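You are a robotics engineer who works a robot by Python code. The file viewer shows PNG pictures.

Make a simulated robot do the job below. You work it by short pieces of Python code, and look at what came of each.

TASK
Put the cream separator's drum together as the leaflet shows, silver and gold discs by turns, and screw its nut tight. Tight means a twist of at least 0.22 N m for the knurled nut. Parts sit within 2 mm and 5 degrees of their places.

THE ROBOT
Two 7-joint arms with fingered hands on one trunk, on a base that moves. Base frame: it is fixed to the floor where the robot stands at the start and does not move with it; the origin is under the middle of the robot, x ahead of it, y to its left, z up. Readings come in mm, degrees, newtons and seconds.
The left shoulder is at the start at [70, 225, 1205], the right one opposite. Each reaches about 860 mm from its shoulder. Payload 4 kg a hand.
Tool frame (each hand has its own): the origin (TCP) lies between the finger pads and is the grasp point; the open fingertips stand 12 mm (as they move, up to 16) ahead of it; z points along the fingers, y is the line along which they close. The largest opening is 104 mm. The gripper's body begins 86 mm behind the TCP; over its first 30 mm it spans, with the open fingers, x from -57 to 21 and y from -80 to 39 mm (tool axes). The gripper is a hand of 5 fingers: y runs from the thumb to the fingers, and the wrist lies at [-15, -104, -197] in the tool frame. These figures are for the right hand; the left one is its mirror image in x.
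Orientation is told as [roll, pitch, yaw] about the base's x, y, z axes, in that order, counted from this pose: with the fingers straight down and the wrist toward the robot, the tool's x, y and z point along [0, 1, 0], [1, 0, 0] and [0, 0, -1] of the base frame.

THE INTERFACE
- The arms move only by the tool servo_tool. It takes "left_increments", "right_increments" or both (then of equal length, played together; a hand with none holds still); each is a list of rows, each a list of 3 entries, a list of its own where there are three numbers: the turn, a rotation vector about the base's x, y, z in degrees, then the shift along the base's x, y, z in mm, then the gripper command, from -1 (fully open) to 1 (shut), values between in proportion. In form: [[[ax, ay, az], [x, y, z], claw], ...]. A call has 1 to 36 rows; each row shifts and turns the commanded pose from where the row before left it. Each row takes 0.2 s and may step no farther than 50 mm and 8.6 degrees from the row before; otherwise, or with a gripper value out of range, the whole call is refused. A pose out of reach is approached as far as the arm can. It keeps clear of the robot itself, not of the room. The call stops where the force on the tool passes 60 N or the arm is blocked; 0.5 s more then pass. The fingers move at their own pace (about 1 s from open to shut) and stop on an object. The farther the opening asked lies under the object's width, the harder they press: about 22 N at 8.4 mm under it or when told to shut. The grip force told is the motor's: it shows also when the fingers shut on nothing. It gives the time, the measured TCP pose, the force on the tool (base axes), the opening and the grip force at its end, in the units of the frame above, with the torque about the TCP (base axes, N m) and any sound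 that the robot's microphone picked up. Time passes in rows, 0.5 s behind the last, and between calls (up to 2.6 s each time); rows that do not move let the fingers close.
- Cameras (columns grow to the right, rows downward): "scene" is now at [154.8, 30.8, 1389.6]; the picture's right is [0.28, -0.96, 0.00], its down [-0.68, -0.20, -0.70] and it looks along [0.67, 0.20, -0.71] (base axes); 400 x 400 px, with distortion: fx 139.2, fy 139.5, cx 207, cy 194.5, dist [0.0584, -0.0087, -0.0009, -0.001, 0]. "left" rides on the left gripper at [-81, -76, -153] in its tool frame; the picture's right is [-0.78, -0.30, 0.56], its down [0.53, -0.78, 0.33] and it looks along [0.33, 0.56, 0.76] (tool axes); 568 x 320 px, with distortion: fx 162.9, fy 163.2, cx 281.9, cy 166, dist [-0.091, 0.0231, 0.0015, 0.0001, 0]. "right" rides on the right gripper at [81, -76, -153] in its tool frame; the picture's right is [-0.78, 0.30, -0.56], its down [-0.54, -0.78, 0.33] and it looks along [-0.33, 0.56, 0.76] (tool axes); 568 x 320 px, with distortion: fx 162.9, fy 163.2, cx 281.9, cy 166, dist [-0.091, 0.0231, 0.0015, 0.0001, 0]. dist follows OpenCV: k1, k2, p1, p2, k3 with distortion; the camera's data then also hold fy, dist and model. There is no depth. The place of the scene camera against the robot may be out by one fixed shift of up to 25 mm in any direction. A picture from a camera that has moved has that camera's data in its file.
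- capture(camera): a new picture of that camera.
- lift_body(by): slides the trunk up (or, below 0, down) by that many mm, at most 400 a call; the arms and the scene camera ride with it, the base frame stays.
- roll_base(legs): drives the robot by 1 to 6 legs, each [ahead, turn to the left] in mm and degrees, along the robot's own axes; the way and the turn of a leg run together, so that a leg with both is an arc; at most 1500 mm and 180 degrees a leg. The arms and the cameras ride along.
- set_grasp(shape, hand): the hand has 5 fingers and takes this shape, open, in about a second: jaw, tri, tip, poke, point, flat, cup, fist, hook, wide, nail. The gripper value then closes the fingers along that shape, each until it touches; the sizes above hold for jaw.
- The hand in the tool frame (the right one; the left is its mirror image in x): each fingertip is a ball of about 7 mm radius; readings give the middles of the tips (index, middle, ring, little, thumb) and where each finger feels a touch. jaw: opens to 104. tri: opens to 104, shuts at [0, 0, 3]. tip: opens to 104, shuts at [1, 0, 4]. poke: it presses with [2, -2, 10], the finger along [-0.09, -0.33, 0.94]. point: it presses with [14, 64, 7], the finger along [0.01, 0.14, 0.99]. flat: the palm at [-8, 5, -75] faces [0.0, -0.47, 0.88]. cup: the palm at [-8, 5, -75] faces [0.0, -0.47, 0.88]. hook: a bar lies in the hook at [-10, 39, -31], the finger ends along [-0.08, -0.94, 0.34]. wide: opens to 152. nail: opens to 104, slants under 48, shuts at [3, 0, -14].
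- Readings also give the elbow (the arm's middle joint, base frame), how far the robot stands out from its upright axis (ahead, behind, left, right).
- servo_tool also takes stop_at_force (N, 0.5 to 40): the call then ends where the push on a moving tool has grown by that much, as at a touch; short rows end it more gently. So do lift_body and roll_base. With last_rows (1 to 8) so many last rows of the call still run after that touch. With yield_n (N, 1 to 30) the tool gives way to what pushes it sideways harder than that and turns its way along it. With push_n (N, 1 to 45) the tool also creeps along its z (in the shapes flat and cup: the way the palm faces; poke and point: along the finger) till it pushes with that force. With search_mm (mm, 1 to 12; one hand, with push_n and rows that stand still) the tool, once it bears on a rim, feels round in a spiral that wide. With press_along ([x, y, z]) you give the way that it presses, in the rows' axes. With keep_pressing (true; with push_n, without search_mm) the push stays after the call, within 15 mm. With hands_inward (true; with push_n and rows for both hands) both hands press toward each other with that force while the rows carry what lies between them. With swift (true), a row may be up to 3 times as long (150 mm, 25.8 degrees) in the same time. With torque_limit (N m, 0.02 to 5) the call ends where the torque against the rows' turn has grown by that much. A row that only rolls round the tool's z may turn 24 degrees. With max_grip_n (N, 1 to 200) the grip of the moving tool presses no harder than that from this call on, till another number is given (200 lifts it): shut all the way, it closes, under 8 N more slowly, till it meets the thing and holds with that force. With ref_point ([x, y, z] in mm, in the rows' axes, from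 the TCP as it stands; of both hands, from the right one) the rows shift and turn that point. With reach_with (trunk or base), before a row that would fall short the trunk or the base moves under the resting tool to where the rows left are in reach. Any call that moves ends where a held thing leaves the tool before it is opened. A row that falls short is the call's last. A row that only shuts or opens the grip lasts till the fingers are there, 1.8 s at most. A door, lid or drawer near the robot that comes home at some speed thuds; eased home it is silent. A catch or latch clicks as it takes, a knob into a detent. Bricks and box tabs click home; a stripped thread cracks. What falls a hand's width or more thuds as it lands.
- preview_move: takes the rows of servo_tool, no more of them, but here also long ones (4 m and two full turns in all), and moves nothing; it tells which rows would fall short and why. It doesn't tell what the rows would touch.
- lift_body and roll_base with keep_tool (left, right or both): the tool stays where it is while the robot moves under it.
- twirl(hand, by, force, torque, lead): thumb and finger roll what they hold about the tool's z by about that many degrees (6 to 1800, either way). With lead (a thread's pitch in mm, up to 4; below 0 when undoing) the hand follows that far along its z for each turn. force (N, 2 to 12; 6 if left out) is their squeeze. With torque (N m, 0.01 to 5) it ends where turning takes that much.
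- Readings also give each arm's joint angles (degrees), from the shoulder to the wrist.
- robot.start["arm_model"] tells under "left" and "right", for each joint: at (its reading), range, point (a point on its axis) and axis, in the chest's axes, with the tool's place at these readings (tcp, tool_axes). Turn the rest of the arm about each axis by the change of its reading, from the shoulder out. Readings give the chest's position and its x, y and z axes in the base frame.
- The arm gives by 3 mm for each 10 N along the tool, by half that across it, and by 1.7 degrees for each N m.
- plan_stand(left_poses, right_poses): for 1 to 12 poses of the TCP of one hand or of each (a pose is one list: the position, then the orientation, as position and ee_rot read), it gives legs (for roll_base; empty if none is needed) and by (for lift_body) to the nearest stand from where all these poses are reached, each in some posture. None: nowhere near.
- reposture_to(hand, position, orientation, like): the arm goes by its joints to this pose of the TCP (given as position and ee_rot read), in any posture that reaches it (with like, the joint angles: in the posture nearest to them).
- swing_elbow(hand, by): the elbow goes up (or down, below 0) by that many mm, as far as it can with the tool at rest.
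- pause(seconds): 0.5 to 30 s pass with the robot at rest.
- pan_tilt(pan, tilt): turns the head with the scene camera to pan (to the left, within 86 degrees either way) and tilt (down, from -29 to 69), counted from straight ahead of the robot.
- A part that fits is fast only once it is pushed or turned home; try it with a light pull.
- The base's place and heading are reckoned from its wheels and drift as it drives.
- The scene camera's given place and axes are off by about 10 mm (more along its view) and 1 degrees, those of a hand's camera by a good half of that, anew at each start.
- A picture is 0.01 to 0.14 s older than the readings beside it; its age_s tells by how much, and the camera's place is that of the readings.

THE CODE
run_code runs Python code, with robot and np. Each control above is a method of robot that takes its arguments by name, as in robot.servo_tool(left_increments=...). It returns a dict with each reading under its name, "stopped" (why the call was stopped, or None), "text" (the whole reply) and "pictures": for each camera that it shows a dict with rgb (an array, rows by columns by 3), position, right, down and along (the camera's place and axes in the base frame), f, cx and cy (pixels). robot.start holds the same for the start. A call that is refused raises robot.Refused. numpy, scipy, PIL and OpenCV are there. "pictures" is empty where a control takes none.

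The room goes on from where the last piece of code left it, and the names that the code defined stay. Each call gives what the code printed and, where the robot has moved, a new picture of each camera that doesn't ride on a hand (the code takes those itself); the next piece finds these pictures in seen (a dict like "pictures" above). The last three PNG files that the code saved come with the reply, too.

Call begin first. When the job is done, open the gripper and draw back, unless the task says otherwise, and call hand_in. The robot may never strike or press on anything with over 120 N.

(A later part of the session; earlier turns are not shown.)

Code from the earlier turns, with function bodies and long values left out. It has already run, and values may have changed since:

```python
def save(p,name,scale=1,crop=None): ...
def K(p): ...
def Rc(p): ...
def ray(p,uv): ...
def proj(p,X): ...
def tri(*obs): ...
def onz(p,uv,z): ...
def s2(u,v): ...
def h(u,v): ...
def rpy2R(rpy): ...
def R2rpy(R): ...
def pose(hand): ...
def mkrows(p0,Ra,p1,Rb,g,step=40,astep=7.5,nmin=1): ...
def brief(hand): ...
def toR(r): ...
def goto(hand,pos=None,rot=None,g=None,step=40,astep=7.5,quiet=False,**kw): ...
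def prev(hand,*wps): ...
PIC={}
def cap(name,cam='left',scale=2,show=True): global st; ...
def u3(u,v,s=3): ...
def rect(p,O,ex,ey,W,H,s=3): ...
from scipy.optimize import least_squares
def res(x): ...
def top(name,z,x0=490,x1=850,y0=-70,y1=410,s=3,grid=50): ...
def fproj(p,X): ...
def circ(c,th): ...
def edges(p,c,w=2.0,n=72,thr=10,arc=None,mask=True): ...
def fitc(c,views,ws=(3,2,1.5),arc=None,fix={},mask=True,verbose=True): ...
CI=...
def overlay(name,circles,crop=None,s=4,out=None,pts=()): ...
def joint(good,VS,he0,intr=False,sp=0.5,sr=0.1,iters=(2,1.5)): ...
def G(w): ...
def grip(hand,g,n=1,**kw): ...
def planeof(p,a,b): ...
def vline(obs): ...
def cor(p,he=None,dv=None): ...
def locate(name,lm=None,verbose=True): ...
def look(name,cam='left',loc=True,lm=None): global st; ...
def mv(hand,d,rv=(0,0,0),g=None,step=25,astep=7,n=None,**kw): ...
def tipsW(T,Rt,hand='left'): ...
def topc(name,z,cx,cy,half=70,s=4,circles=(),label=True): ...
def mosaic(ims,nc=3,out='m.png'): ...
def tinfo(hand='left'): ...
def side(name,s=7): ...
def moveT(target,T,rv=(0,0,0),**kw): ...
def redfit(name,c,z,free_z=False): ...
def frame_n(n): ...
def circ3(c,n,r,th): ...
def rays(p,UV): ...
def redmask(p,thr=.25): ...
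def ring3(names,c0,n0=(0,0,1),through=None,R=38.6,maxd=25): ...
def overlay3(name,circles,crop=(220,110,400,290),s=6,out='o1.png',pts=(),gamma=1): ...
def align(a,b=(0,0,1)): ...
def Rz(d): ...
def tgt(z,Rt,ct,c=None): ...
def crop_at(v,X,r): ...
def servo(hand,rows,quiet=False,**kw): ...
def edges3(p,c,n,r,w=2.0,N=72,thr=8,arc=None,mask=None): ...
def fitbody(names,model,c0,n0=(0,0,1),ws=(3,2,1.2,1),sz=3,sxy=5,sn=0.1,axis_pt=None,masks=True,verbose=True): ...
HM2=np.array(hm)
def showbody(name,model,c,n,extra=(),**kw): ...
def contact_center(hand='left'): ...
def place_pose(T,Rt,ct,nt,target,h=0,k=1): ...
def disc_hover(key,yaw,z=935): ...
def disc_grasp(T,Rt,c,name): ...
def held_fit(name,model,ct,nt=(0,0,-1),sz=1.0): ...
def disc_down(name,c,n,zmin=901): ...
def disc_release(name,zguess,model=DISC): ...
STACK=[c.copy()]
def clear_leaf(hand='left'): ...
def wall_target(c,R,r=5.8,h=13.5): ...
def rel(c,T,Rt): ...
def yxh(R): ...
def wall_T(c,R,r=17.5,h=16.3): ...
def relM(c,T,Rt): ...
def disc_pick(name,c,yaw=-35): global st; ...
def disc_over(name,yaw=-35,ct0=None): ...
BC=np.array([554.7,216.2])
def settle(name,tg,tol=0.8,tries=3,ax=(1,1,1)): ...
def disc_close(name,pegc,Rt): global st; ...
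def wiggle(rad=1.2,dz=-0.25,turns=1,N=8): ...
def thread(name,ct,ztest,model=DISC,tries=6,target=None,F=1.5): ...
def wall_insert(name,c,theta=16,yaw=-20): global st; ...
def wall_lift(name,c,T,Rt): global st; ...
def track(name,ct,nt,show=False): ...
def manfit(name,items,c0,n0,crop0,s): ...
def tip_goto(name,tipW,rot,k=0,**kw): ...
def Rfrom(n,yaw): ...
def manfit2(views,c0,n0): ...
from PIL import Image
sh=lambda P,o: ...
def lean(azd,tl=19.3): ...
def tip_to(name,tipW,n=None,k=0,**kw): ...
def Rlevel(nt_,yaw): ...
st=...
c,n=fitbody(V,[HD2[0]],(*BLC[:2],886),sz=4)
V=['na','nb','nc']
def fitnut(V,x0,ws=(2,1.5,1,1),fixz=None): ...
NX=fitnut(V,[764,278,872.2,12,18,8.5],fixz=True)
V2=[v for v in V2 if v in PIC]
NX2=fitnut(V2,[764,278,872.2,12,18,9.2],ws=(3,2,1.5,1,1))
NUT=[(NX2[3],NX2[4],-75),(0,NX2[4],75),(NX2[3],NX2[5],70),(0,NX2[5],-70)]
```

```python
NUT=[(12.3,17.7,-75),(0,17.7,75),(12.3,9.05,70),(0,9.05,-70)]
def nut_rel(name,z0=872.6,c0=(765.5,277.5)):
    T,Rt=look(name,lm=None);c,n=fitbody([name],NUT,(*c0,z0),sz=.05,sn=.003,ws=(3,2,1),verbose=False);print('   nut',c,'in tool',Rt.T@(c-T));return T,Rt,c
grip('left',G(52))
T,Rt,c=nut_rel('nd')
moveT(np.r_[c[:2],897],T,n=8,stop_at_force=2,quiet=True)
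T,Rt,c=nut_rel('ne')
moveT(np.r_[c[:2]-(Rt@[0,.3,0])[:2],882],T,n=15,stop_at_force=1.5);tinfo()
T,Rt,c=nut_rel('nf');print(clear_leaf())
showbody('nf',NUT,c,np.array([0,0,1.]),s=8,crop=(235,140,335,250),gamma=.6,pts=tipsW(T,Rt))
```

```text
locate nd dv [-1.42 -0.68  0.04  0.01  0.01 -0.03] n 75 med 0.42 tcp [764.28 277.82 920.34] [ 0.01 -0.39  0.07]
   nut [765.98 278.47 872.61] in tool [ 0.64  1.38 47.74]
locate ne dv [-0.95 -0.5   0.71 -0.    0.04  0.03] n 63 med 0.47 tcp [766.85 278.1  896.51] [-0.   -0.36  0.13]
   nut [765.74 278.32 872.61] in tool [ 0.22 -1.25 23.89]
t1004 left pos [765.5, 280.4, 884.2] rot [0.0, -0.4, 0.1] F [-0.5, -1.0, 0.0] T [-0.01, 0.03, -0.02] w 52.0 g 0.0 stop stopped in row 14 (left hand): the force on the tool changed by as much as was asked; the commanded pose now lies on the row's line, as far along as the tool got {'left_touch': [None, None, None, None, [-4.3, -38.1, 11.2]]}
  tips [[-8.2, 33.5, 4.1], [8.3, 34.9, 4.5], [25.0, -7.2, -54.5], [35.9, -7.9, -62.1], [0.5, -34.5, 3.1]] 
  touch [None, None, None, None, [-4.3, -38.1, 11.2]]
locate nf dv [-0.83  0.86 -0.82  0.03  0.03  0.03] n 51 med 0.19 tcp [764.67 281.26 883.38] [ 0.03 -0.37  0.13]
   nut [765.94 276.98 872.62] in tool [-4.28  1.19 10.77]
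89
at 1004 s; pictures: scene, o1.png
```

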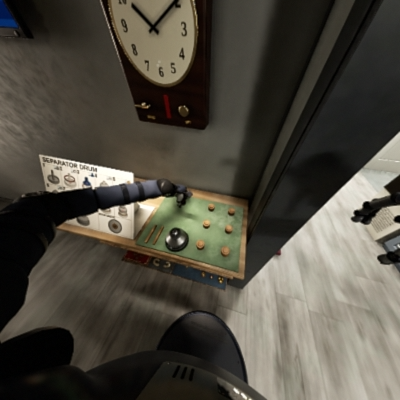

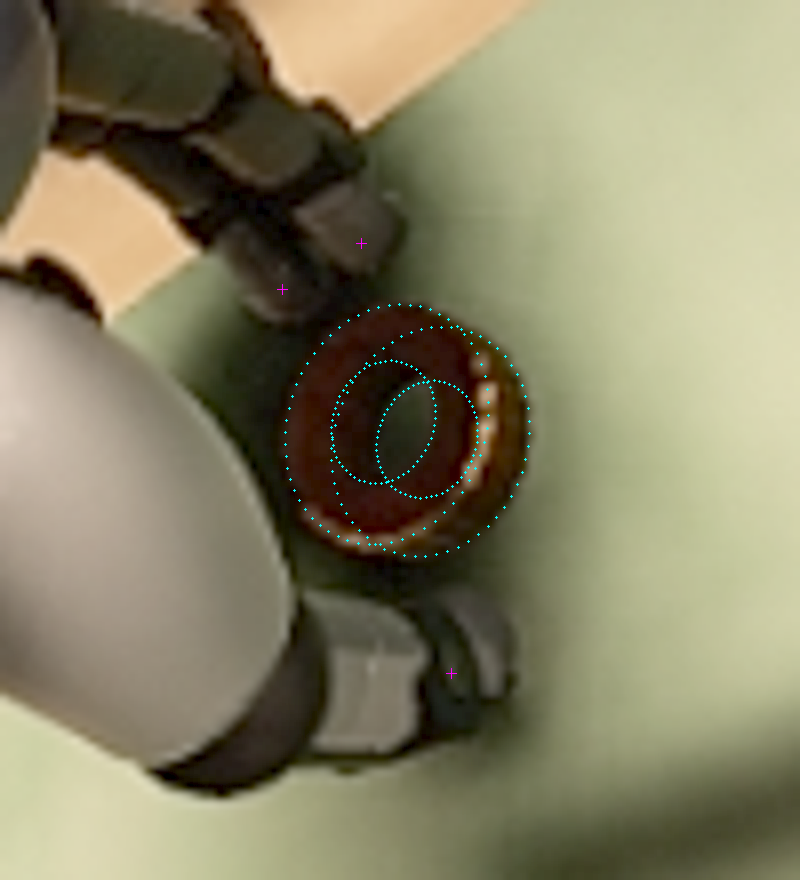

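```python
mv('left',[0.7,-3.3,1.0],n=3,quiet=True)
T,Rt,c=nut_rel('ng');brief('left')
e=Rt.T@(c-T)
if np.hypot(e[0],e[1]-.3)>1.8:
    mv('left',Rt@[e[0],e[1]-.3,0]*.8,n=2,quiet=True);T,Rt,c=nut_rel('ng');brief('left')
grip('left',G(42),max_grip_n=12);grip('left',G(20),max_grip_n=12);brief('left');tinfo()
mv('left',[0,0,15],n=5);tinfo()
T,Rt=look('nh');c,n=held_fit('nh',NUT,np.array([0,0.3,12]))
showbody('nh',NUT,c,n,s=8,crop=(235,140,335,250),gamma=.6)
```

```text
locate ng dv [-1.64 -0.44  0.13  0.01  0.03  0.03] n 53 med 0.33 tcp [763.76 275.26 885.13] [ 0.01 -0.37  0.13]
   nut [766.44 277.75 872.61] in tool [ 2.49  2.61 12.53]
t1005 left pos [765.4, 275.7, 885.0] rot [0.0, -0.4, 0.1] F [0.07, 0.09, -0.08] T [-0.02, 0.02, 0.01] w 52.0 g 0.0 stop None {}
locate ng dv [-0.63  0.38  0.66  0.    0.04  0.03] n 55 med 0.51 tcp [768.77 278.28 884.86] [ 0.   -0.36  0.13]
   nut [765.79 278.44 872.61] in tool [ 0.17 -3.06 12.23]
t1007 left pos [769.4, 277.9, 884.2] rot [0.0, -0.4, 0.1] F [0.26, -0.09, 0.0] T [0.03, 0.03, 0.0] w 52.0 g 0.1 stop None {}
t1009 left pos [769.3, 277.9, 883.9] rot [0.0, -0.4, 0.1] F [0.08, 0.02, 0.05] T [0.01, 0.02, -0.02] w 30.1 g 12.1 stop None {'left_touch': [[-7.9, 16.9, 4.3], [8.2, 16.2, 3.1], None, None, [-1.8, -17.0, 3.2]]}
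  tips [[-7.9, 21.9, 4.4], [9.9, 20.2, 3.4], [24.7, -7.3, -61.3], [35.7, -7.4, -67.2], [-0.6, -22.6, 2.7]] 
  touch [[-7.9, 16.9, 4.3], [8.2, 16.2, 3.1], None, None, [-1.8, -17.0, 3.2]]
t1010 left pos [766.5, 277.6, 900.6] rot [0.0, -0.4, 0.1] F [0.8, 0.8, -0.6] T [-0.03, 0.02, 0.0] w 29.9 g 12.0 stop None {'left_touch': [[-7.6, 17.6, 4.3], [6.9, 16.1, 4.2], None, None, [-0.9, -17.4, 3.2]]}
  tips [[-8.8, 21.8, 3.9], [7.5, 20.1, 4.4], [24.7, -5.4, -64.9], [36.8, -5.9, -71.2], [-0.6, -22.6, 2.7]] 
  touch [[-7.6, 17.6, 4.3], [6.9, 16.1, 4.2], None, None, [-0.9, -17.4, 3.2]]
locate nh dv [-0.78  0.6   0.59 -0.    0.03  0.02] n 65 med 0.43 tcp [765.82 278.2  901.19] [-0.   -0.37  0.12]
body [768.37 276.94 889.46] n [-0.036, -0.038, 0.999] tilt 3.0 pts 123 med 0.41
   tool [-1.27  2.47 11.74] [-0.04 -0.03 -1.  ]
at 1011 s; pictures: scene, o1.png
```

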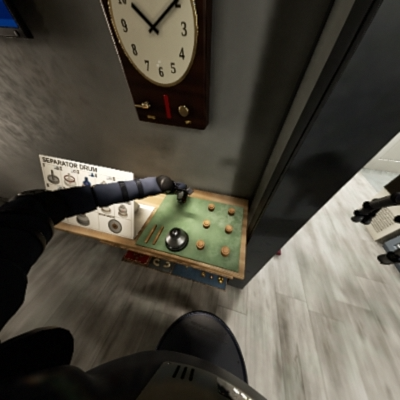

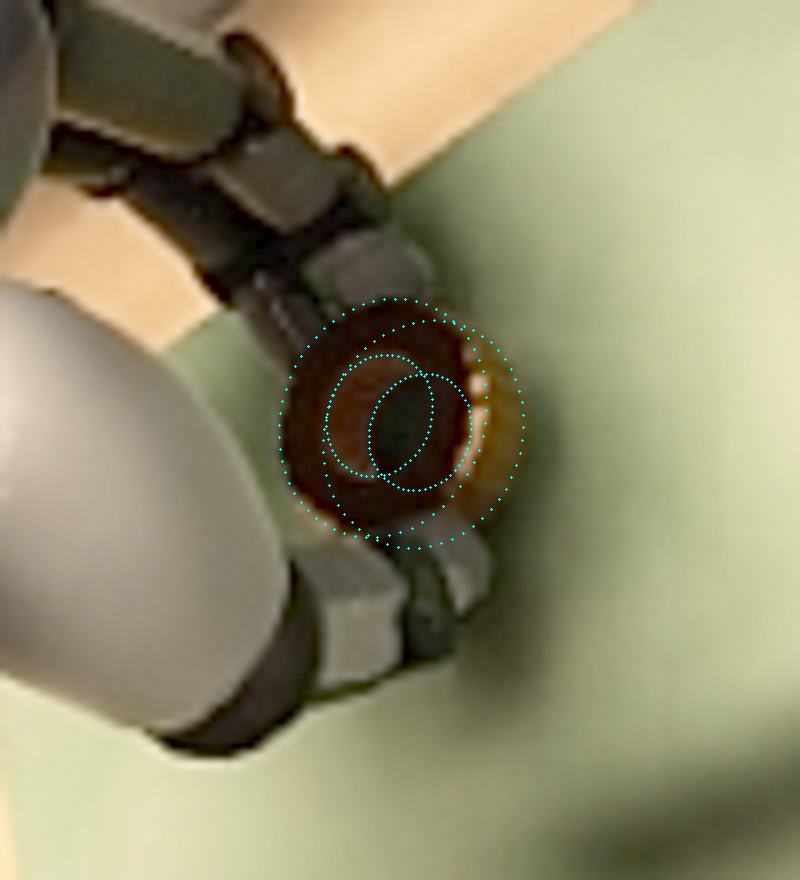

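```python
SP=np.array([554.7,216.25,957.5]);nb_t=np.array([-1.2,1.2,11.5])
goto('left',[740,255,1000],[0,-0.4,5],step=15,quiet=True)
goto('left',[640,225,1000],[0,-0.4,20],step=15,astep=6,quiet=True)
goto('left',tgt(995,rpy2R([0,0,30]),nb_t,SP),[0,-0.4,30],step=15,astep=6,quiet=True);print(st['left_joint angles'],clear_leaf())
T,Rt=look('ni');c,n=held_fit('ni',NUT,np.array([-1,1,11.5]))
moveT(tgt(975,Rt,nb_t,SP),T,n=8,stop_at_force=2,quiet=True)
T,Rt=settle('nj',tgt(974,Rt,nb_t,SP),tol=0.8,ax=(1,1,0));c,n=held_fit('nj',NUT,np.array([-1,1,11.5]));print(T+Rt@nb_t)
P=[]
for k in range(3):
    st=robot.pause(seconds=.5);P.append(contact_center()[0])
print(np.mean(P,0))
showbody('nj',NUT,c,n,[(SP,(0,0,1),7.4)],s=8,crop=(235,140,335,250),gamma=.6)
```

```text
[53.5, 54.4, -78.5, 138.8, 26.1, -105.0, 105.5] 226
locate ni dv [ 0.13 -0.17 -0.93 -0.1  -0.05 -0.03] n 285 med 0.41 tcp [553.73 216.33 993.17] [-0.41 -0.5  29.77]
body [555.8  217.14 982.25] n [-0.028, -0.025, 0.999] tilt 2.2 pts 142 med 0.59
   tool [-0.24  2.11 10.95] [-0.02 -0.03 -1.  ]
locate nj dv [ 0.44 -0.77 -1.04 -0.06  0.1  -0.01] n 265 med 0.42 tcp [553.34 215.93 976.26] [-0.3  -0.29 30.39]
locate nj dv [-0.79 -0.3   0.58 -0.12  0.04  0.03] n 261 med 0.42 tcp [551.71 217.7  976.78] [-0.38 -0.31 30.43]
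locate nj dv [ 0.14 -0.87  0.19 -0.1   0.05 -0.03] n 265 med 0.43 tcp [553.84 217.43 976.59] [-0.36 -0.31 30.37]
locate nj dv [-0.23 -0.68 -1.16 -0.07  0.03 -0.07] n 261 med 0.41 tcp [554.07 214.72 974.54] [-0.45 -0.54 30.23]
body [555.29 215.06 965.03] n [0.007, 0.039, 0.999] tilt 2.3 pts 120 med 0.64
   tool [-0.25  1.14  9.53] [ 0.02  0.04 -1.  ]
[555.85 214.27 963.06]
[-2.07  0.58  3.72]
at 1027 s; pictures: scene, o1.png
```

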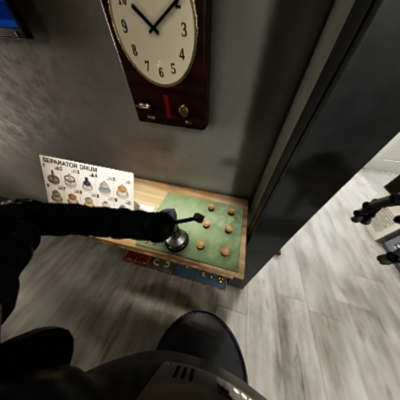

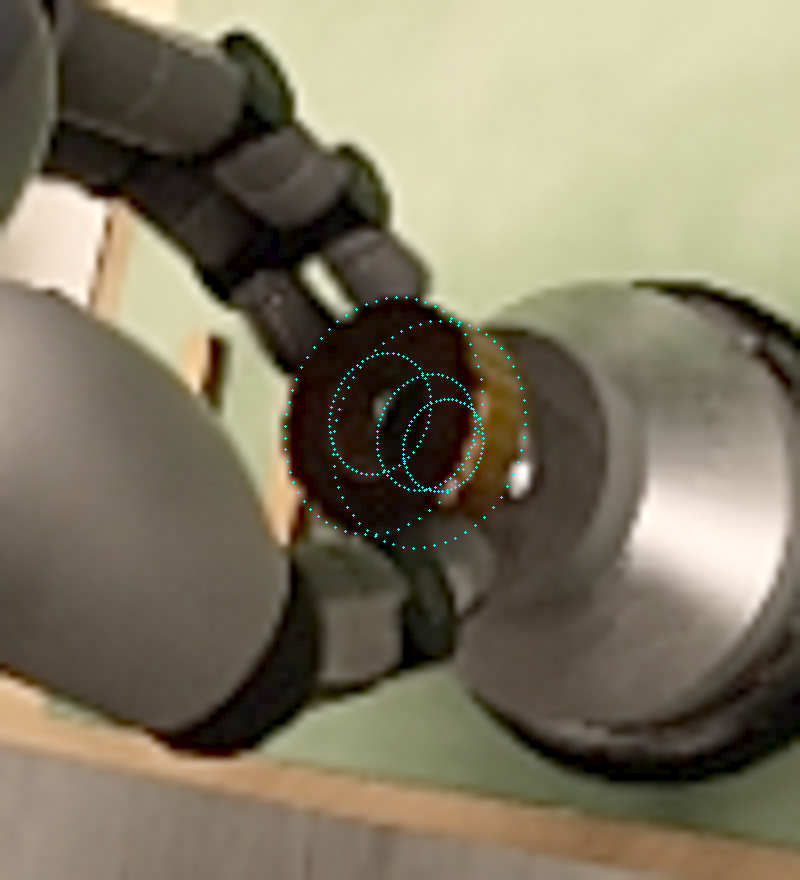

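```python
mv('left',[-0.8,1.5,-2],n=2,quiet=True)
mv('left',[0,0,-14],n=14,stop_at_force=2.5);print(st['text'].split('\n')[-1])
T,Rt=look('nk');brief('left');print('nut bottom',T+Rt@nb_t)
c,n=held_fit('nk',NUT,np.array([-1,1,11.5]),sz=.3)
showbody('nk',NUT,c,n,[(SP,(0,0,1),7.4)],s=8,crop=(235,140,335,250),gamma=.5)
```

```text
t1031 left pos [551.2, 218.1, 960.9] rot [-0.4, -0.6, 30.3] F [1.1, 0.9, -0.6] T [0.03, 0.0, 0.03] w 29.5 g 12.0 stop stopped in row 14 (left hand): the force on the tool changed by as much as was asked; the commanded pose now lies on the row's line, as far along as the tool got {'left_touch': [[-7.3, 18.0, 3.8], [5.4, 15.8, 4.3], None, None, [-0.6, -17.3, 3.2]]}
stopped in row 14 (left hand): the force on the tool changed by as much as was asked; the commanded pose now lies on the row's line, as far along as the tool got
locate nk dv [ 0.22 -1.53 -0.89 -0.1   0.05 -0.01] n 250 med 0.25 tcp [551.42 216.57 960.01] [-0.46 -0.51 30.29]
t1032 left pos [551.2, 218.1, 960.9] rot [-0.4, -0.6, 30.3] F [1.1, 0.37, -1.28] T [0.01, 0.0, 0.0] w 29.5 g 11.6 stop None {'left_touch': [[-7.9, 17.3, 4.2], [6.3, 15.4, 3.8], None, None, [-1.5, -17.1, 3.3]]}
nut bottom [553.2  216.11 948.54]
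body [555.42 217.26 948.54] n [-0.033, 0.01, 0.999] tilt 2.0 pts 110 med 0.38
   tool [-1.33  3.7  11.52] [ 0.02 -0.02 -1.  ]
at 1032 s; pictures: scene, o1.png
```

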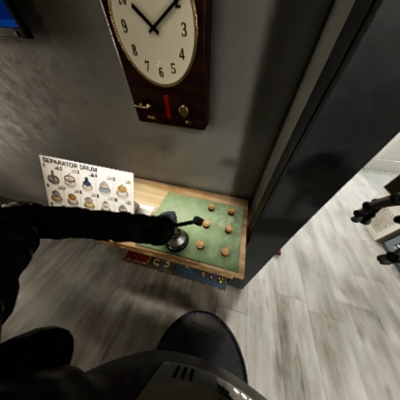

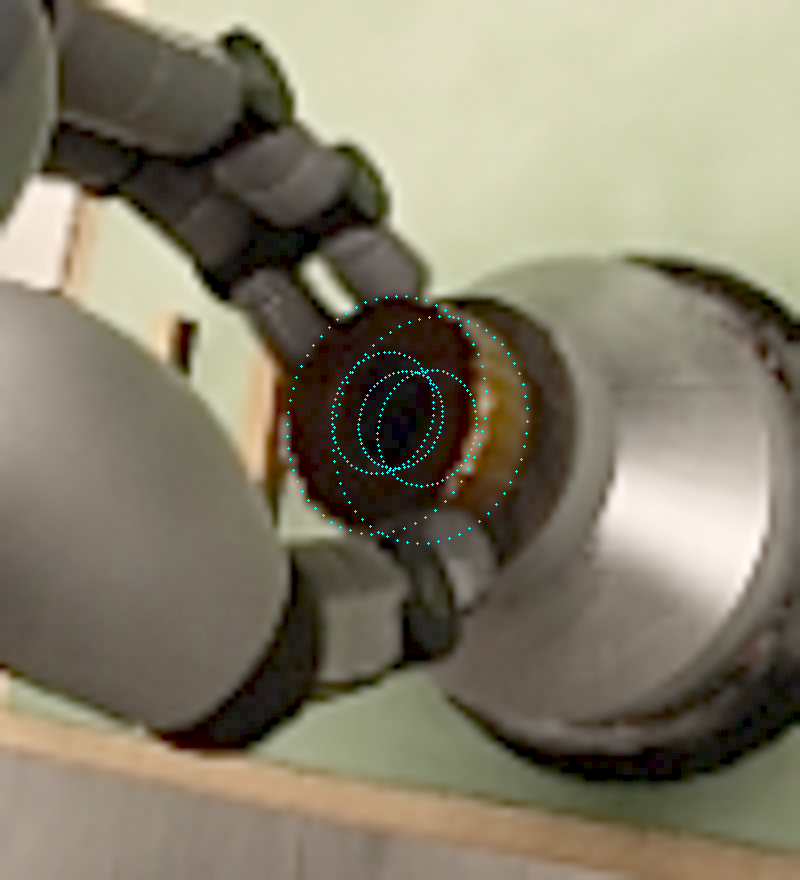

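```python
def extra():
    known=('t:','left_','right_','trunk travel','robot x','stands out','chest','head pan')
    return [l for l in st['text'].split('\n') if not l.startswith(known)]
mv('left',[0.8,0.2,0],n=1,quiet=True)
mv('left',[0,0,-5],n=8,stop_at_force=3.5);print(extra())
T,Rt=look('nl');brief('left');print('nut bottom',T+Rt@nb_t)
```

```text
t1033 left pos [551.4, 218.0, 960.5] rot [-0.4, -0.6, 30.3] F [-0.6, 1.2, 1.7] T [0.03, -0.02, 0.02] w 29.8 g 12.1 stop stopped in row 5 (left hand): the force on the tool changed by as much as was asked; the commanded pose now lies on the row's line, as far along as the tool got {'left_touch': [[-9.3, 16.5, 4.3], [6.3, 16.6, 3.5], None, None, [-0.7, -16.6, 3.0]]}
["left joints allow a turn about the tool's z of: [280.0, -60.0]", "stopped in row 5 (left hand): the force on the tool changed by as much as was asked; the commanded pose now lies on the row's line, as far along as the tool got"]
locate nl dv [ 0.3  -1.58 -0.88 -0.09  0.06 -0.03] n 254 med 0.41 tcp [551.7  216.42 959.62] [-0.45 -0.5  30.27]
t1034 left pos [551.4, 218.0, 960.5] rot [-0.4, -0.6, 30.3] F [-0.53, 1.01, 0.74] T [0.01, 0.0, 0.04] w 29.8 g 12.3 stop None {'left_touch': [[-8.1, 16.6, 4.3], [5.8, 15.6, 3.9], None, None, [-0.5, -17.2, 3.5]]}
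nut bottom [553.47 215.96 948.14]
at 1034 s; pictures: scene
```

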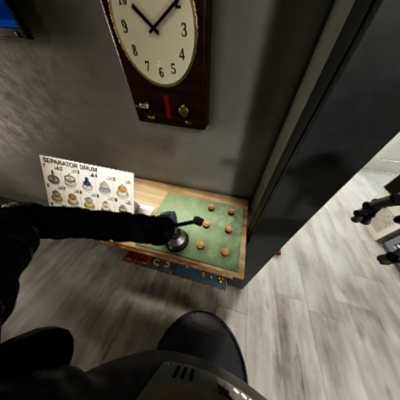

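```python
def turn(deg,ref,step=8,**kw):
    n=int(np.ceil(abs(deg)/step));return mv('left',[0,0,0],[0,0,deg],n=n,ref_point=[float(ref[0]),float(ref[1]),0.],**kw)
ref=(SP-T)*0.85
turn(-48,ref,push_n=3,torque_limit=0.15);print(extra(),clear_leaf(),st['left_joint angles'])
T,Rt=look('nm');brief('left');print('nut bottom',T+Rt@nb_t)
ref=(SP-T)*0.85
turn(-48,ref,push_n=3,torque_limit=0.15);print(extra(),clear_leaf(),st['left_joint angles'])
T,Rt=look('nn');brief('left');print('nut bottom',T+Rt@nb_t)
c,n=held_fit('nn',NUT,np.array([-1,1,11.5]),sz=.3)
showbody('nn',NUT,c,n,[(SP,(0,0,1),7.4)],s=8,crop=(235,140,335,250),gamma=.5)
```

```text
t1036 left pos [554.0, 218.4, 960.4] rot [-0.2, -0.2, -18.0] F [1.6, -0.1, 2.5] T [0.02, -0.04, 0.04] w 29.0 g 12.4 stop None {'left_touch': [[-7.4, 18.1, 4.0], [6.8, 15.7, 3.6], None, None, [-1.3, -16.2, 2.8]]}
["left joints allow a turn about the tool's z of: [230.0, -100.0]"] 192 [53.3, 71.9, -84.4, 134.7, 28.1, -55.0, 61.3]
locate nm dv [-0.52  0.07  0.19 -0.04 -0.04  0.03] n 278 med 0.39 tcp [553.38 218.47 960.69] [ -0.23  -0.35 -17.97]
t1036 left pos [553.9, 218.4, 960.5] rot [-0.2, -0.3, -18.0] F [0.79, -0.88, 2.45] T [0.02, -0.03, 0.0] w 29.0 g 11.9 stop None {'left_touch': [[-7.6, 18.2, 4.3], [7.5, 16.3, 4.2], None, None, [-1.7, -15.6, 2.6]]}
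nut bottom [554.2  216.89 949.21]
t1038 left pos [555.3, 217.6, 960.3] rot [-0.4, -0.4, -65.9] F [0.7, -1.7, 1.2] T [-0.04, 0.0, 0.05] w 29.0 g 12.4 stop None {'left_touch': [[-7.8, 18.4, 4.7], [6.9, 15.7, 5.0], None, None, [0.4, -15.8, 3.3]]}
["left joints allow a turn about the tool's z of: [180.0, -150.0]"] 160 [64.6, 73.1, -90.3, 120.1, 87.1, -37.7, -25.8]
locate nn dv [-0.45 -0.33 -1.    0.02 -0.03  0.04] n 178 med 0.43 tcp [554.95 217.27 959.3 ] [ -0.26  -0.3  -65.86]
t1038 left pos [555.4, 217.6, 960.3] rot [-0.3, -0.3, -65.9] F [0.3, -1.04, 0.86] T [0.02, -0.01, 0.06] w 29.0 g 12.1 stop None {'left_touch': [[-7.8, 17.9, 3.8], [6.7, 15.8, 4.6], None, None, [-0.5, -15.8, 2.3]]}
nut bottom [554.32 215.61 947.81]
body [556.34 215.4  947.98] n [-0.012, 0.051, 0.999] tilt 3.0 pts 105 med 0.48
   tool [ 0.55  2.21 11.33] [ 0.   -0.05 -1.  ]
at 1038 s; pictures: scene, o1.png
```

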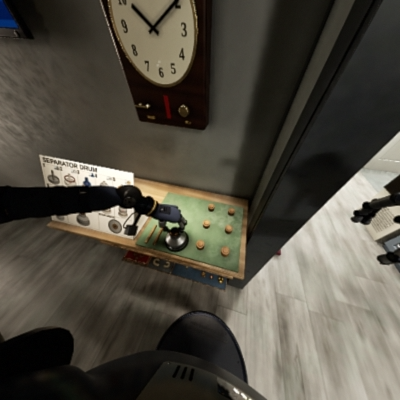

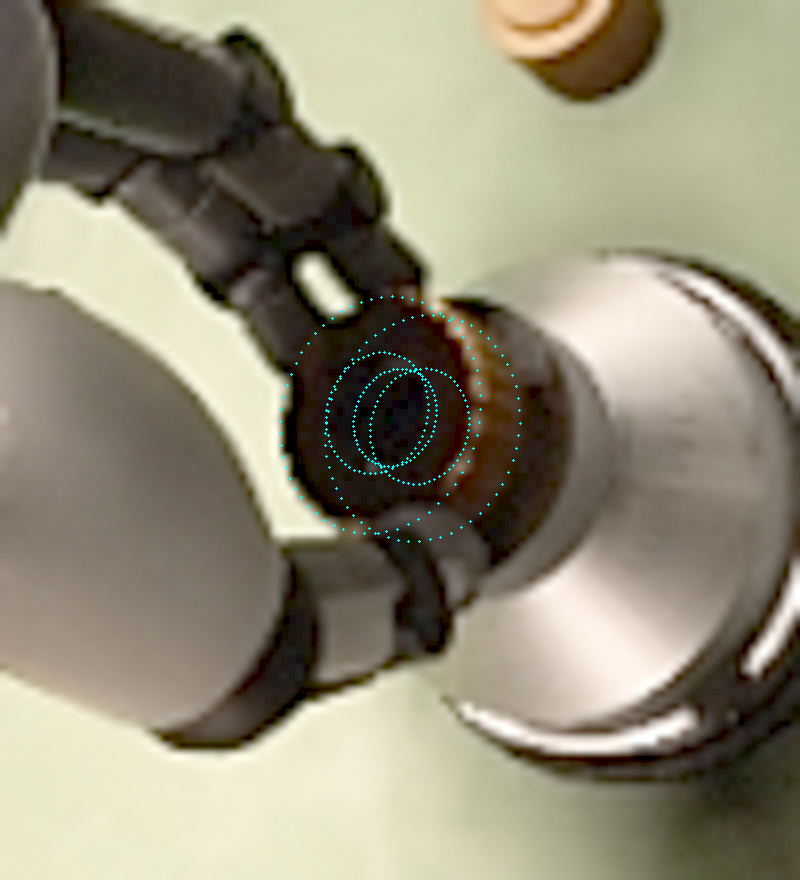

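```python
z0=pose('left')[0][2]
mv('left',[0,0,6],n=8,stop_at_force=4.5);print(extra(),pose('left')[0][2]-z0)
T,Rt=look('no');brief('left')
mv('left',[0,0,-5],n=8,stop_at_force=4);print(pose('left')[0][2]-z0)
```

```text
t1040 left pos [555.5, 218.7, 959.6] rot [-0.3, -0.3, -66.0] F [-0.2, -0.9, -3.4] T [0.01, -0.02, 0.03] w 28.9 g 12.1 stop stopped in row 7 (left hand): the force on the tool changed by as much as was asked; the commanded pose now lies on the row's line, as far along as the tool got {'left_touch': [[-7.9, 17.7, 3.7], [6.4, 16.6, 4.2], None, None, [0.5, -15.9, 3.0]]}
["left joints allow a turn about the tool's z of: [180.0, -150.0]", "stopped in row 7 (left hand): the force on the tool changed by as much as was asked; the commanded pose now lies on the row's line, as far along as the tool got"] -0.6999999999999318
locate no dv [-0.36 -0.92 -0.93  0.   -0.03  0.02] n 170 med 0.44 tcp [555.34 217.78 958.67] [ -0.37  -0.31 -65.98]
t1041 left pos [555.7, 218.7, 959.6] rot [-0.4, -0.3, -66.0] F [-1.64, -0.67, -2.9] T [0.02, 0.04, 0.0] w 28.9 g 11.7 stop None {'left_touch': [[-8.1, 17.9, 3.7], [6.7, 16.3, 4.1], None, None, [-0.5, -15.9, 3.3]]}
t1042 left pos [555.9, 218.6, 959.2] rot [-0.3, -0.3, -66.1] F [-1.3, 0.6, -0.9] T [-0.03, 0.0, 0.02] w 28.9 g 12.0 stop stopped in row 6 (left hand): the force on the tool changed by as much as was asked; the commanded pose now lies on the row's line, as far along as the tool got {'left_touch': [[-7.9, 17.3, 4.2], [6.7, 15.5, 4.0], None, None, [0.1, -16.2, 2.7]]}
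-1.099999999999909
at 1042 s; pictures: scene
```

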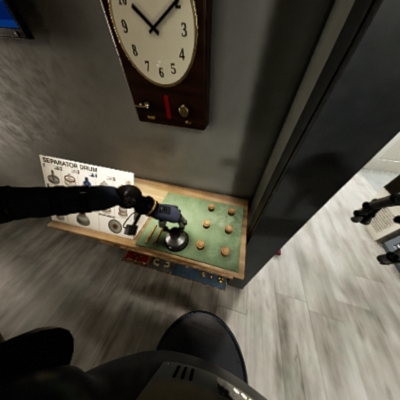

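```python
def yaw_now(): return st['left_ee_rot'][2]
def stroke(name,zt,deg=96,gN=12,lim=0.12,y0=30,push=2):
    global st
    grip('left',G(50))
    T,Rt=look(name+'o')
    mv('left',[0,0,2],n=1,quiet=True)
    p0,_=pose('left');Rw=rpy2R([0,-0.2,y0]);tg=tgt(zt,Rw,np.array([-0.8,0.6,0]),SP)
    goto('left',p0+(tg-T)-[0,0,2],Rw,step=5,astep=8,quiet=True)
    T,Rt=settle(name+'p',tg,tol=1.5,tries=2)
    grip('left',G(20),max_grip_n=gN);brief('left')
    T,Rt=look(name+'q')
    turn(-deg,(SP-T)*0.85,push_n=push,torque_limit=lim);stp=st['stopped'];print('  ',extra()[1:])
    T,Rt=look(name+'r');print('   T',T,'torque',st['left_torque'],'F',st['left_mean force'])
    return stp,T
for k in range(3):
    stp,T=stroke('np%d'%k,958.3-0.5*k)
    if stp: break
overlay3('np%dp'%k,[((*SP[:2],943.2),(0,0,1),23.6),(SP,(0,0,1),7.4)],s=8,crop=(235,140,335,250),gamma=.5)
```

```text
locate np0o dv [-1.36  0.47 -0.52 -0.03 -0.03  0.02] n 177 med 0.49 tcp [555.24 220.67 959.68] [ -0.28  -0.34 -66.08]
locate np0p dv [-0.47 -0.72 -0.66 -0.09  0.05 -0.07] n 247 med 0.41 tcp [554.23 217.98 957.04] [-0.06 -0.41 29.93]
locate np0p dv [ 0.79  0.15  0.27 -0.09  0.01  0.05] n 251 med 0.4 tcp [555.89 215.75 958.77] [-0.17 -0.54 30.05]
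locate np0p dv [ 0.55 -1.24 -1.25 -0.06  0.1  -0.07] n 252 med 0.36 tcp [553.85 214.86 956.25] [-0.1  -0.48 29.93]
t1054 left pos [552.3, 215.4, 957.3] rot [0.0, -0.5, 30.1] F [1.5, 0.78, 0.19] T [0.02, 0.02, 0.03] w 31.1 g 12.3 stop None {'left_touch': [[-8.0, 17.0, 4.2], [7.1, 17.8, 4.3], None, None, [1.8, -16.2, 1.8]]}
locate np0q dv [-0.9  -0.01 -1.29 -0.06  0.08  0.06] n 256 med 0.42 tcp [551.3  215.39 956.01] [-0.01 -0.4  30.16]
t1057 left pos [553.1, 218.1, 956.8] rot [-0.1, -0.5, -65.6] F [-2.0, -0.9, 1.8] T [0.01, -0.01, 0.05] w 32.0 g 8.6 stop None {'left_touch': [[-8.8, 15.8, 4.0], [5.9, 16.6, 2.9], None, None, [0.2, -16.7, 2.3]]}
   []
locate np0r dv [-0.48 -0.96  0.45 -0.04 -0.05  0.02] n 175 med 0.49 tcp [552.32 217.04 957.15] [  0.03  -0.46 -65.58]
   T [552.32 217.04 957.15] torque [0.02, -0.01, 0.0] F [-2.82, -0.66, 2.18]
locate np1o dv [ 0.67 -0.49 -0.13 -0.04 -0.08  0.05] n 177 med 0.43 tcp [554.17 217.81 956.37] [ -0.04  -0.46 -65.65]
locate np1p dv [ 0.5  -1.1   0.1  -0.06  0.05 -0.03] n 253 med 0.42 tcp [554.4 217.2 958.6] [-0.13 -0.02 29.97]
t1066 left pos [554.1, 218.4, 958.1] rot [-0.1, -0.1, 30.0] F [0.2, 0.24, 0.18] T [0.0, 0.0, -0.05] w 28.7 g 12.0 stop None {'left_touch': [[-7.0, 14.8, 4.1], [6.9, 16.5, 4.9], None, None, [-0.2, -18.2, 3.4]]}
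locate np1q dv [ 0.56 -1.2  -0.19 -0.07  0.01 -0.03] n 246 med 0.42 tcp [554.66 217.2  958.01] [-0.15 -0.05 29.97]
t1070 left pos [554.9, 215.9, 958.6] rot [0.0, -0.3, -66.0] F [-1.2, 1.6, 3.3] T [-0.02, 0.01, 0.02] w 28.1 g 12.0 stop None {'left_touch': [[-6.3, 15.3, 3.4], [7.7, 15.1, 4.6], None, None, [1.0, -18.5, 2.7]]}
   []
locate np1r dv [-0.49 -0.28 -0.37 -0.03 -0.06  0.02] n 170 med 0.44 tcp [554.51 215.62 958.23] [  0.04  -0.36 -65.98]
   T [554.51 215.62 958.23] torque [-0.03, 0.03, 0.05] F [-0.58, 0.74, 2.59]
locate np2o dv [-0.43 -0.34 -0.33 -0.03 -0.05  0.01] n 176 med 0.44 tcp [554.87 215.76 957.87] [  0.03  -0.24 -65.99]
locate np2p dv [-0.66 -0.82  0.75 -0.07  0.05 -0.01] n 249 med 0.41 tcp [552.94 216.18 957.95] [ 0.06 -0.12 29.89]
t1078 left pos [553.5, 217.1, 956.8] rot [0.1, -0.2, 30.0] F [0.13, -0.12, -0.08] T [0.02, 0.0, 0.03] w 30.9 g 12.2 stop None {'left_touch': [[-7.5, 16.5, 3.6], [5.8, 16.6, 2.9], None, None, [-0.7, -17.1, 2.7]]}
locate np2q dv [-0.57 -0.86  0.71 -0.07  0.06 -0.02] n 251 med 0.41 tcp [552.93 216.24 957.61] [ 0.07 -0.11 29.98]
t1081 left pos [554.8, 218.3, 955.4] rot [0.0, -0.4, -65.9] F [-1.2, -0.9, 1.8] T [-0.02, 0.03, 0.02] w 29.1 g 12.1 stop None {'left_touch': [[-6.8, 16.9, 3.5], [5.3, 17.0, 3.7], None, None, [0.2, -16.5, 2.5]]}
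   []
locate np2r dv [-0.39 -0.02 -0.34  0.   -0.07 -0.  ] n 175 med 0.43 tcp [554.41 218.28 955.06] [ -0.03  -0.13 -65.9 ]
   T [554.41 218.28 955.06] torque [-0.01, -0.02, 0.03] F [-1.63, -1.09, 2.17]
at 1082 s; pictures: scene, o1.png
```

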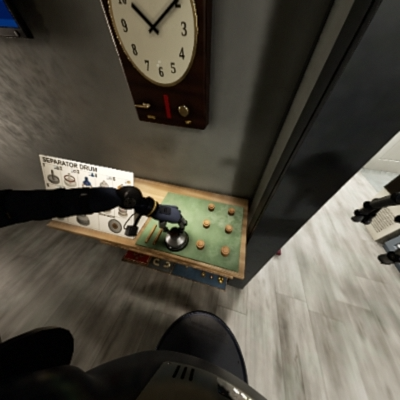

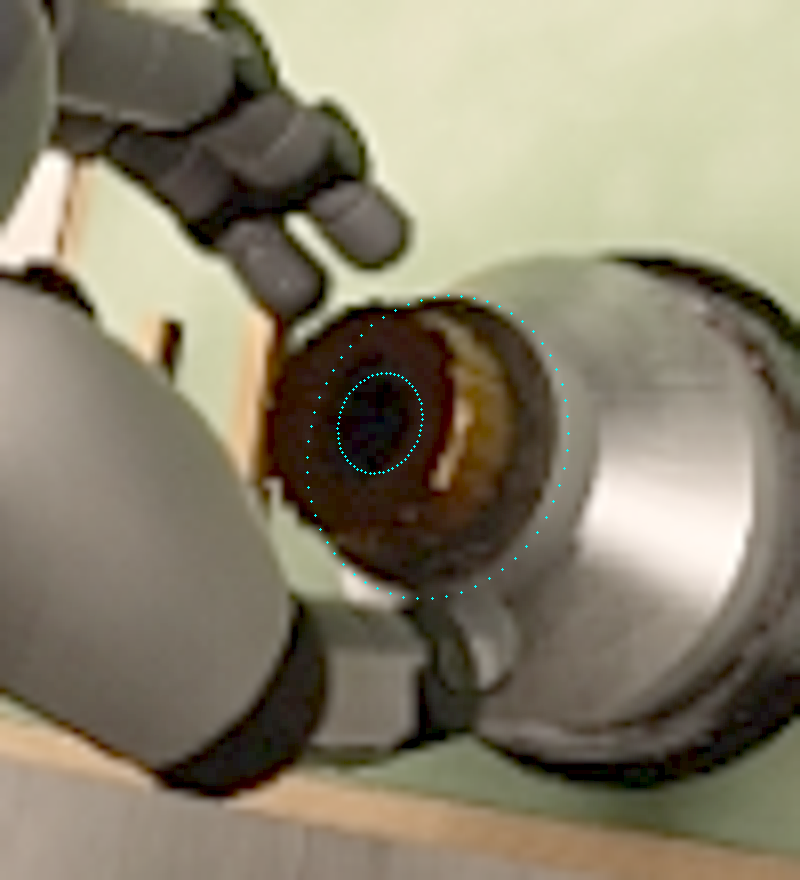

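```python
def nut_views(name):
    grip('left',G(52));mv('left',[0,0,1000-pose('left')[0][2]],step=12,quiet=True)
    goto('left',[620,265,1000],[0,-25,-20],quiet=True,step=20);
    goto('left',[615,265,965],[8,-42,-20],quiet=True,step=12,astep=5);look(name+'b');print(clear_leaf(),st['left_joint angles'])
    goto('left',[640,275,1005],[0,0,-10],quiet=True,step=15);look(name+'c')
    V=[name+'b',name+'c']
    return V
V=nut_views('nq')
mosaic([overlay3(v,[((*SP[:2],943.2),(0,0,1),23.6),(SP,(0,0,1),7.4),((*SP[:2],957.5),(0,0,1),17.7)],crop=crop_at(v,(*SP[:2],948),35),s=10,out=None,gamma=.6) for v in V],2)
```

```text
locate nqb dv [ 1.07 -0.57  0.29  0.2   0.05  0.1 ] n 235 med 0.7 tcp [615.67 264.93 964.89] [  7.93 -41.59 -19.35]
136 [15.4, 74.4, -66.2, 123.3, -59.7, -44.4, 114.1]
locate nqc dv [-0.9  -0.32 -2.08 -0.05 -0.14  0.05] n 302 med 0.45 tcp [ 639.7   275.18 1002.42] [  0.17  -0.55 -10.05]
at 1090 s; pictures: scene, m.png
```

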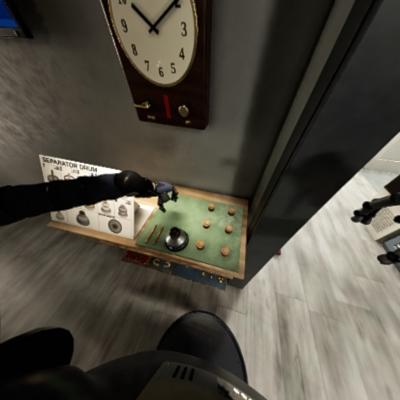

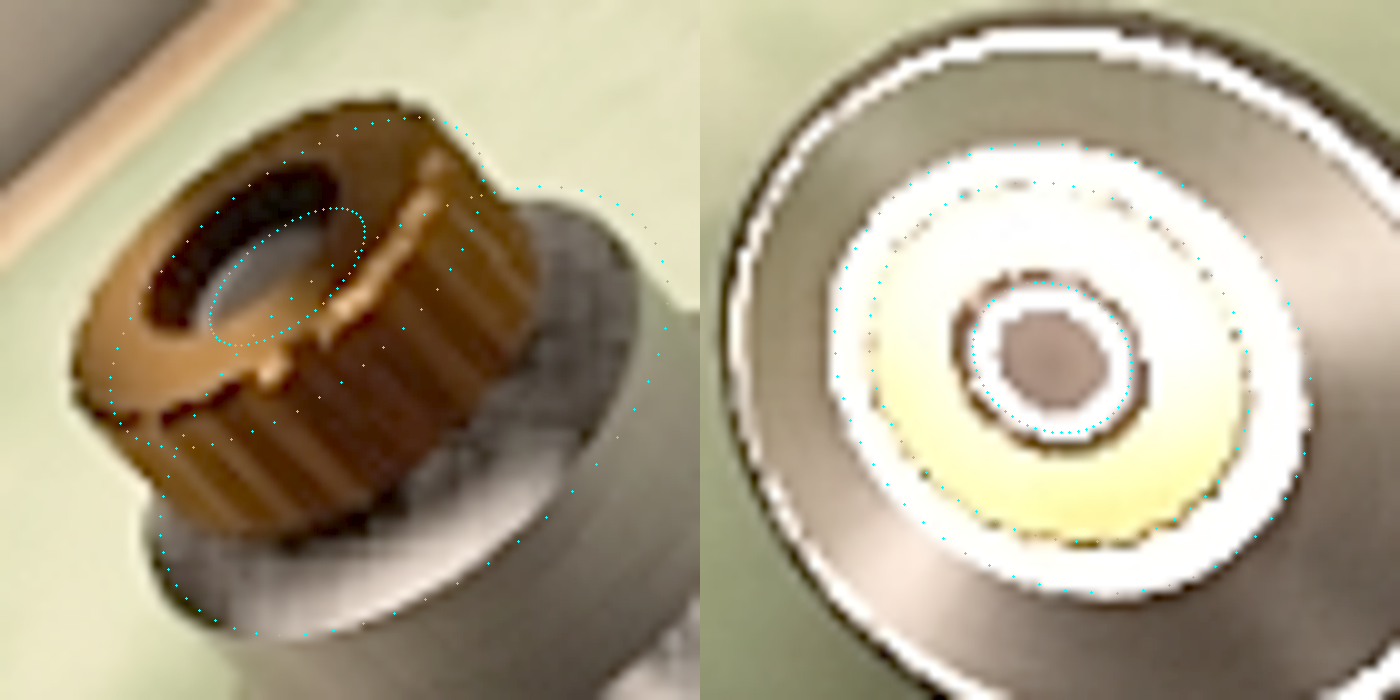

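```python
def gap(V):
    ht=fitc([*SP[:2],943.2,23.6],V,ws=(3,2,1.2,1),arc=110,fix={3:23.6});
    sp=fitc([*SP[:2],957.5,7.4],V[1:],ws=(1.5,1.2,1),fix={2:957.5})
    nt_=fitc([*SP[:2],959,17.7],V,ws=(3,2,1.2,1));nh=fitc([*SP[:2],nt_[2],9.05],V,ws=(2,1.2,1))
    nb=fitc([nt_[0],nt_[1],nt_[2]-12.3,17.7],V[:1],ws=(2,1.2,1),arc=70,fix={0:nt_[0],1:nt_[1],3:17.7})
    print('nut top above hood',nt_[2]-ht[2],'bottom',nb[2]-ht[2])
    return mosaic([overlay3(v,[(x[:3],(0,0,1),x[3]) for x in (ht,nt_,nh,nb)],crop=crop_at(v,(*SP[:2],948),35),s=10,out=None,gamma=.6) for v in V],2)
gap(V)
print(fitc(CI['rimo'],V[1:]+['hmc'],ws=(2,1),fix={2:CI['rimo'][2]}),CI['rimo'])
```

```text
[554.94 217.54 943.95  23.6 ] n 136 med 0.31
[554.38 216.6  957.5    7.66] n 72 med 0.12
[554.14 217.09 962.17  17.27] n 125 med 0.29
[554.32 216.84 962.19   9.07] n 131 med 0.24
[554.14 217.09 948.99  17.7 ] n 64 med 0.25
nut top above hood 18.219963251893546 bottom 5.043654934627057
[554.75 216.21 893.05  46.26] n 144 med 0.13
[554.75 216.21 893.05  46.26] [554.7  216.15 893.05  46.28]
at 1090 s; pictures: m.png
```

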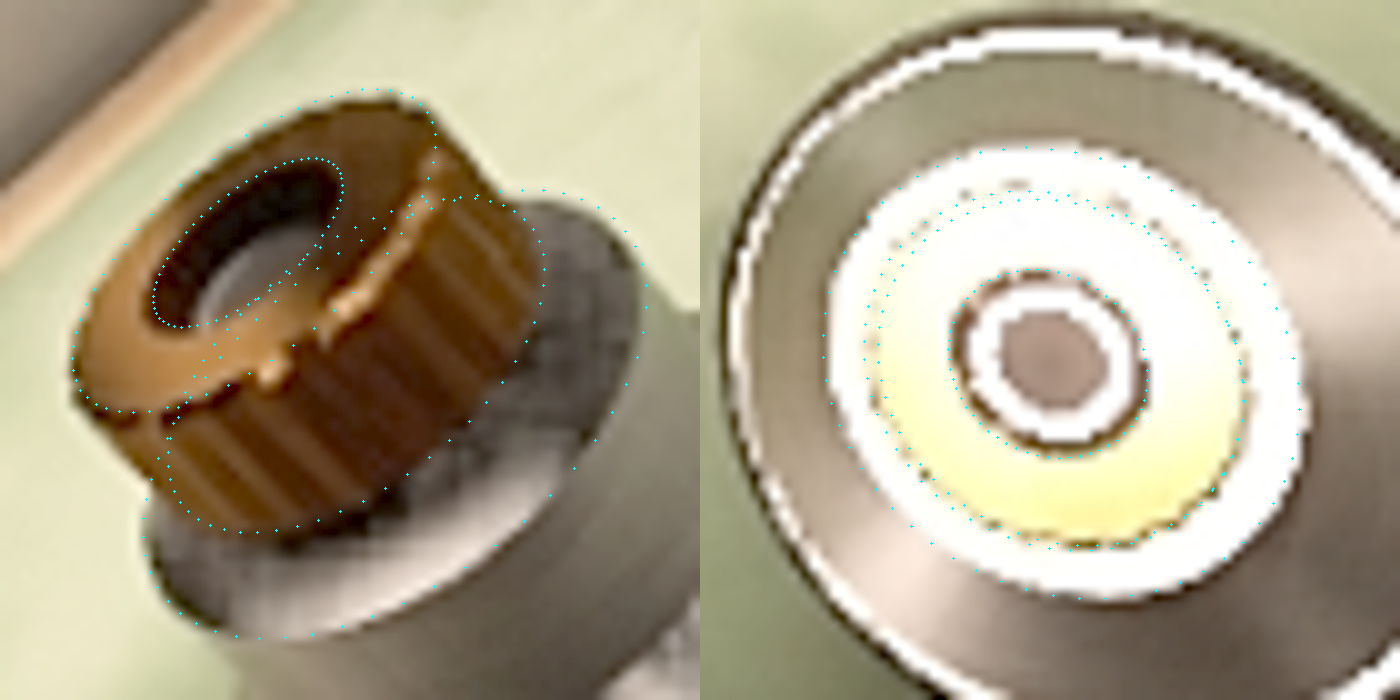

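```python
print([ (k,PIC[k].get('cam')) for k in list(PIC)[:45]])
import os;print([f for f in os.listdir('.') if f.endswith('.png')])
```

```text
[('a1', 'left'), ('a2', 'left'), ('a3', 'left'), ('a4', 'left'), ('b0', 'left'), ('b1', 'left'), ('c0', 'left'), ('c1', 'left'), ('c2', 'left'), ('c3', 'left'), ('c4', 'left'), ('c5', 'left'), ('d0', 'left'), ('d1', 'left'), ('d2', 'left'), ('d3', 'left'), ('d4', 'left'), ('d5', 'left'), ('d6', 'left'), ('sh_jaw', 'left'), ('sh_tri', 'left'), ('sh_tip', 'left'), ('sh_nail', 'left'), ('e0', 'left'), ('e1', 'left'), ('f0', 'left'), ('f1', 'left'), ('f2', 'left'), ('f3', 'left'), ('f4', 'left'), ('f5', 'left'), ('f6', 'left'), ('f7', 'left'), ('g0', 'left'), ('g1', 'left'), ('n44', 'left'), ('n10', 'left'), ('n56', 'left'), ('n62', 'left'), ('n68', 'left'), ('n76', 'left'), ('w90', 'left'), ('w76', 'left'), ('w62', 'left'), ('t16', 'left')]
['o3.png', 'a1.png', 'r1.png', 'r.png', 'a2.png', 'd4.png', 't0.png', 'c0.png', 'c4.png', 'c2.png', 's.png', 'd2.png', 'd2_o.png', 'o1.png', 'l.png', 't2.png', 'e0.png', 'b0.png', 'c0_o.png', 'o2.png', 'r2.png', 'd1.png', 't1.png', 'b1.png', 'm.png', 'e1.png']
at 1090 s; pictures: none, as the robot has not moved
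```

```python
ims=[Image.fromarray(PIC[k]['rgb']) for k in ['a1','a2','a3','a4','b0','b1']]
mosaic(ims,2)
```

```text
at 1090 s; pictures: m.png
```

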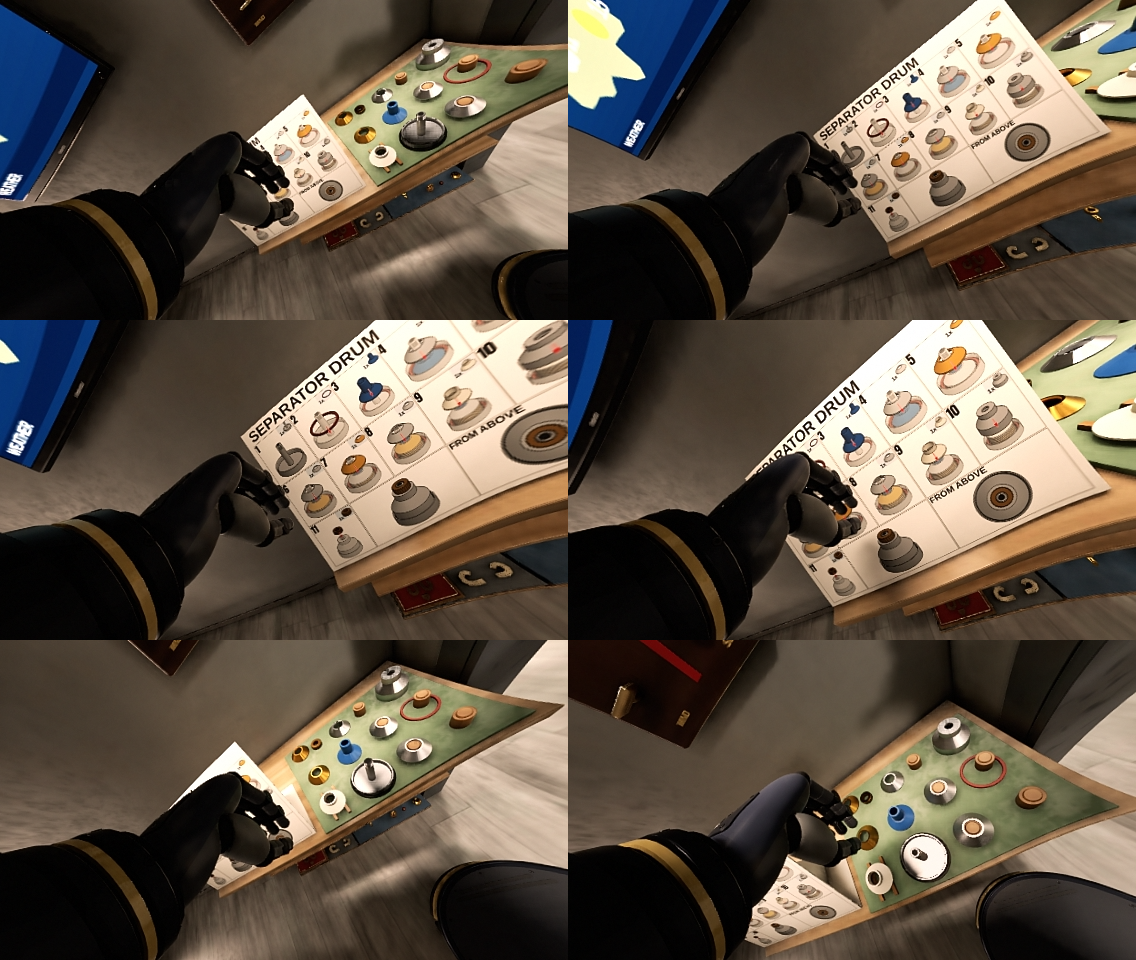

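```python
a=Image.fromarray(PIC['a3']['rgb']).crop((300,145,450,255)).resize((1200,880),Image.LANCZOS);a.save('o1.png')
a=Image.fromarray(PIC['a4']['rgb']).crop((235,135,485,285)).resize((1250,750),Image.LANCZOS);a.save('o2.png')
```

```text
at 1090 s; pictures: o1.png, o2.png
```

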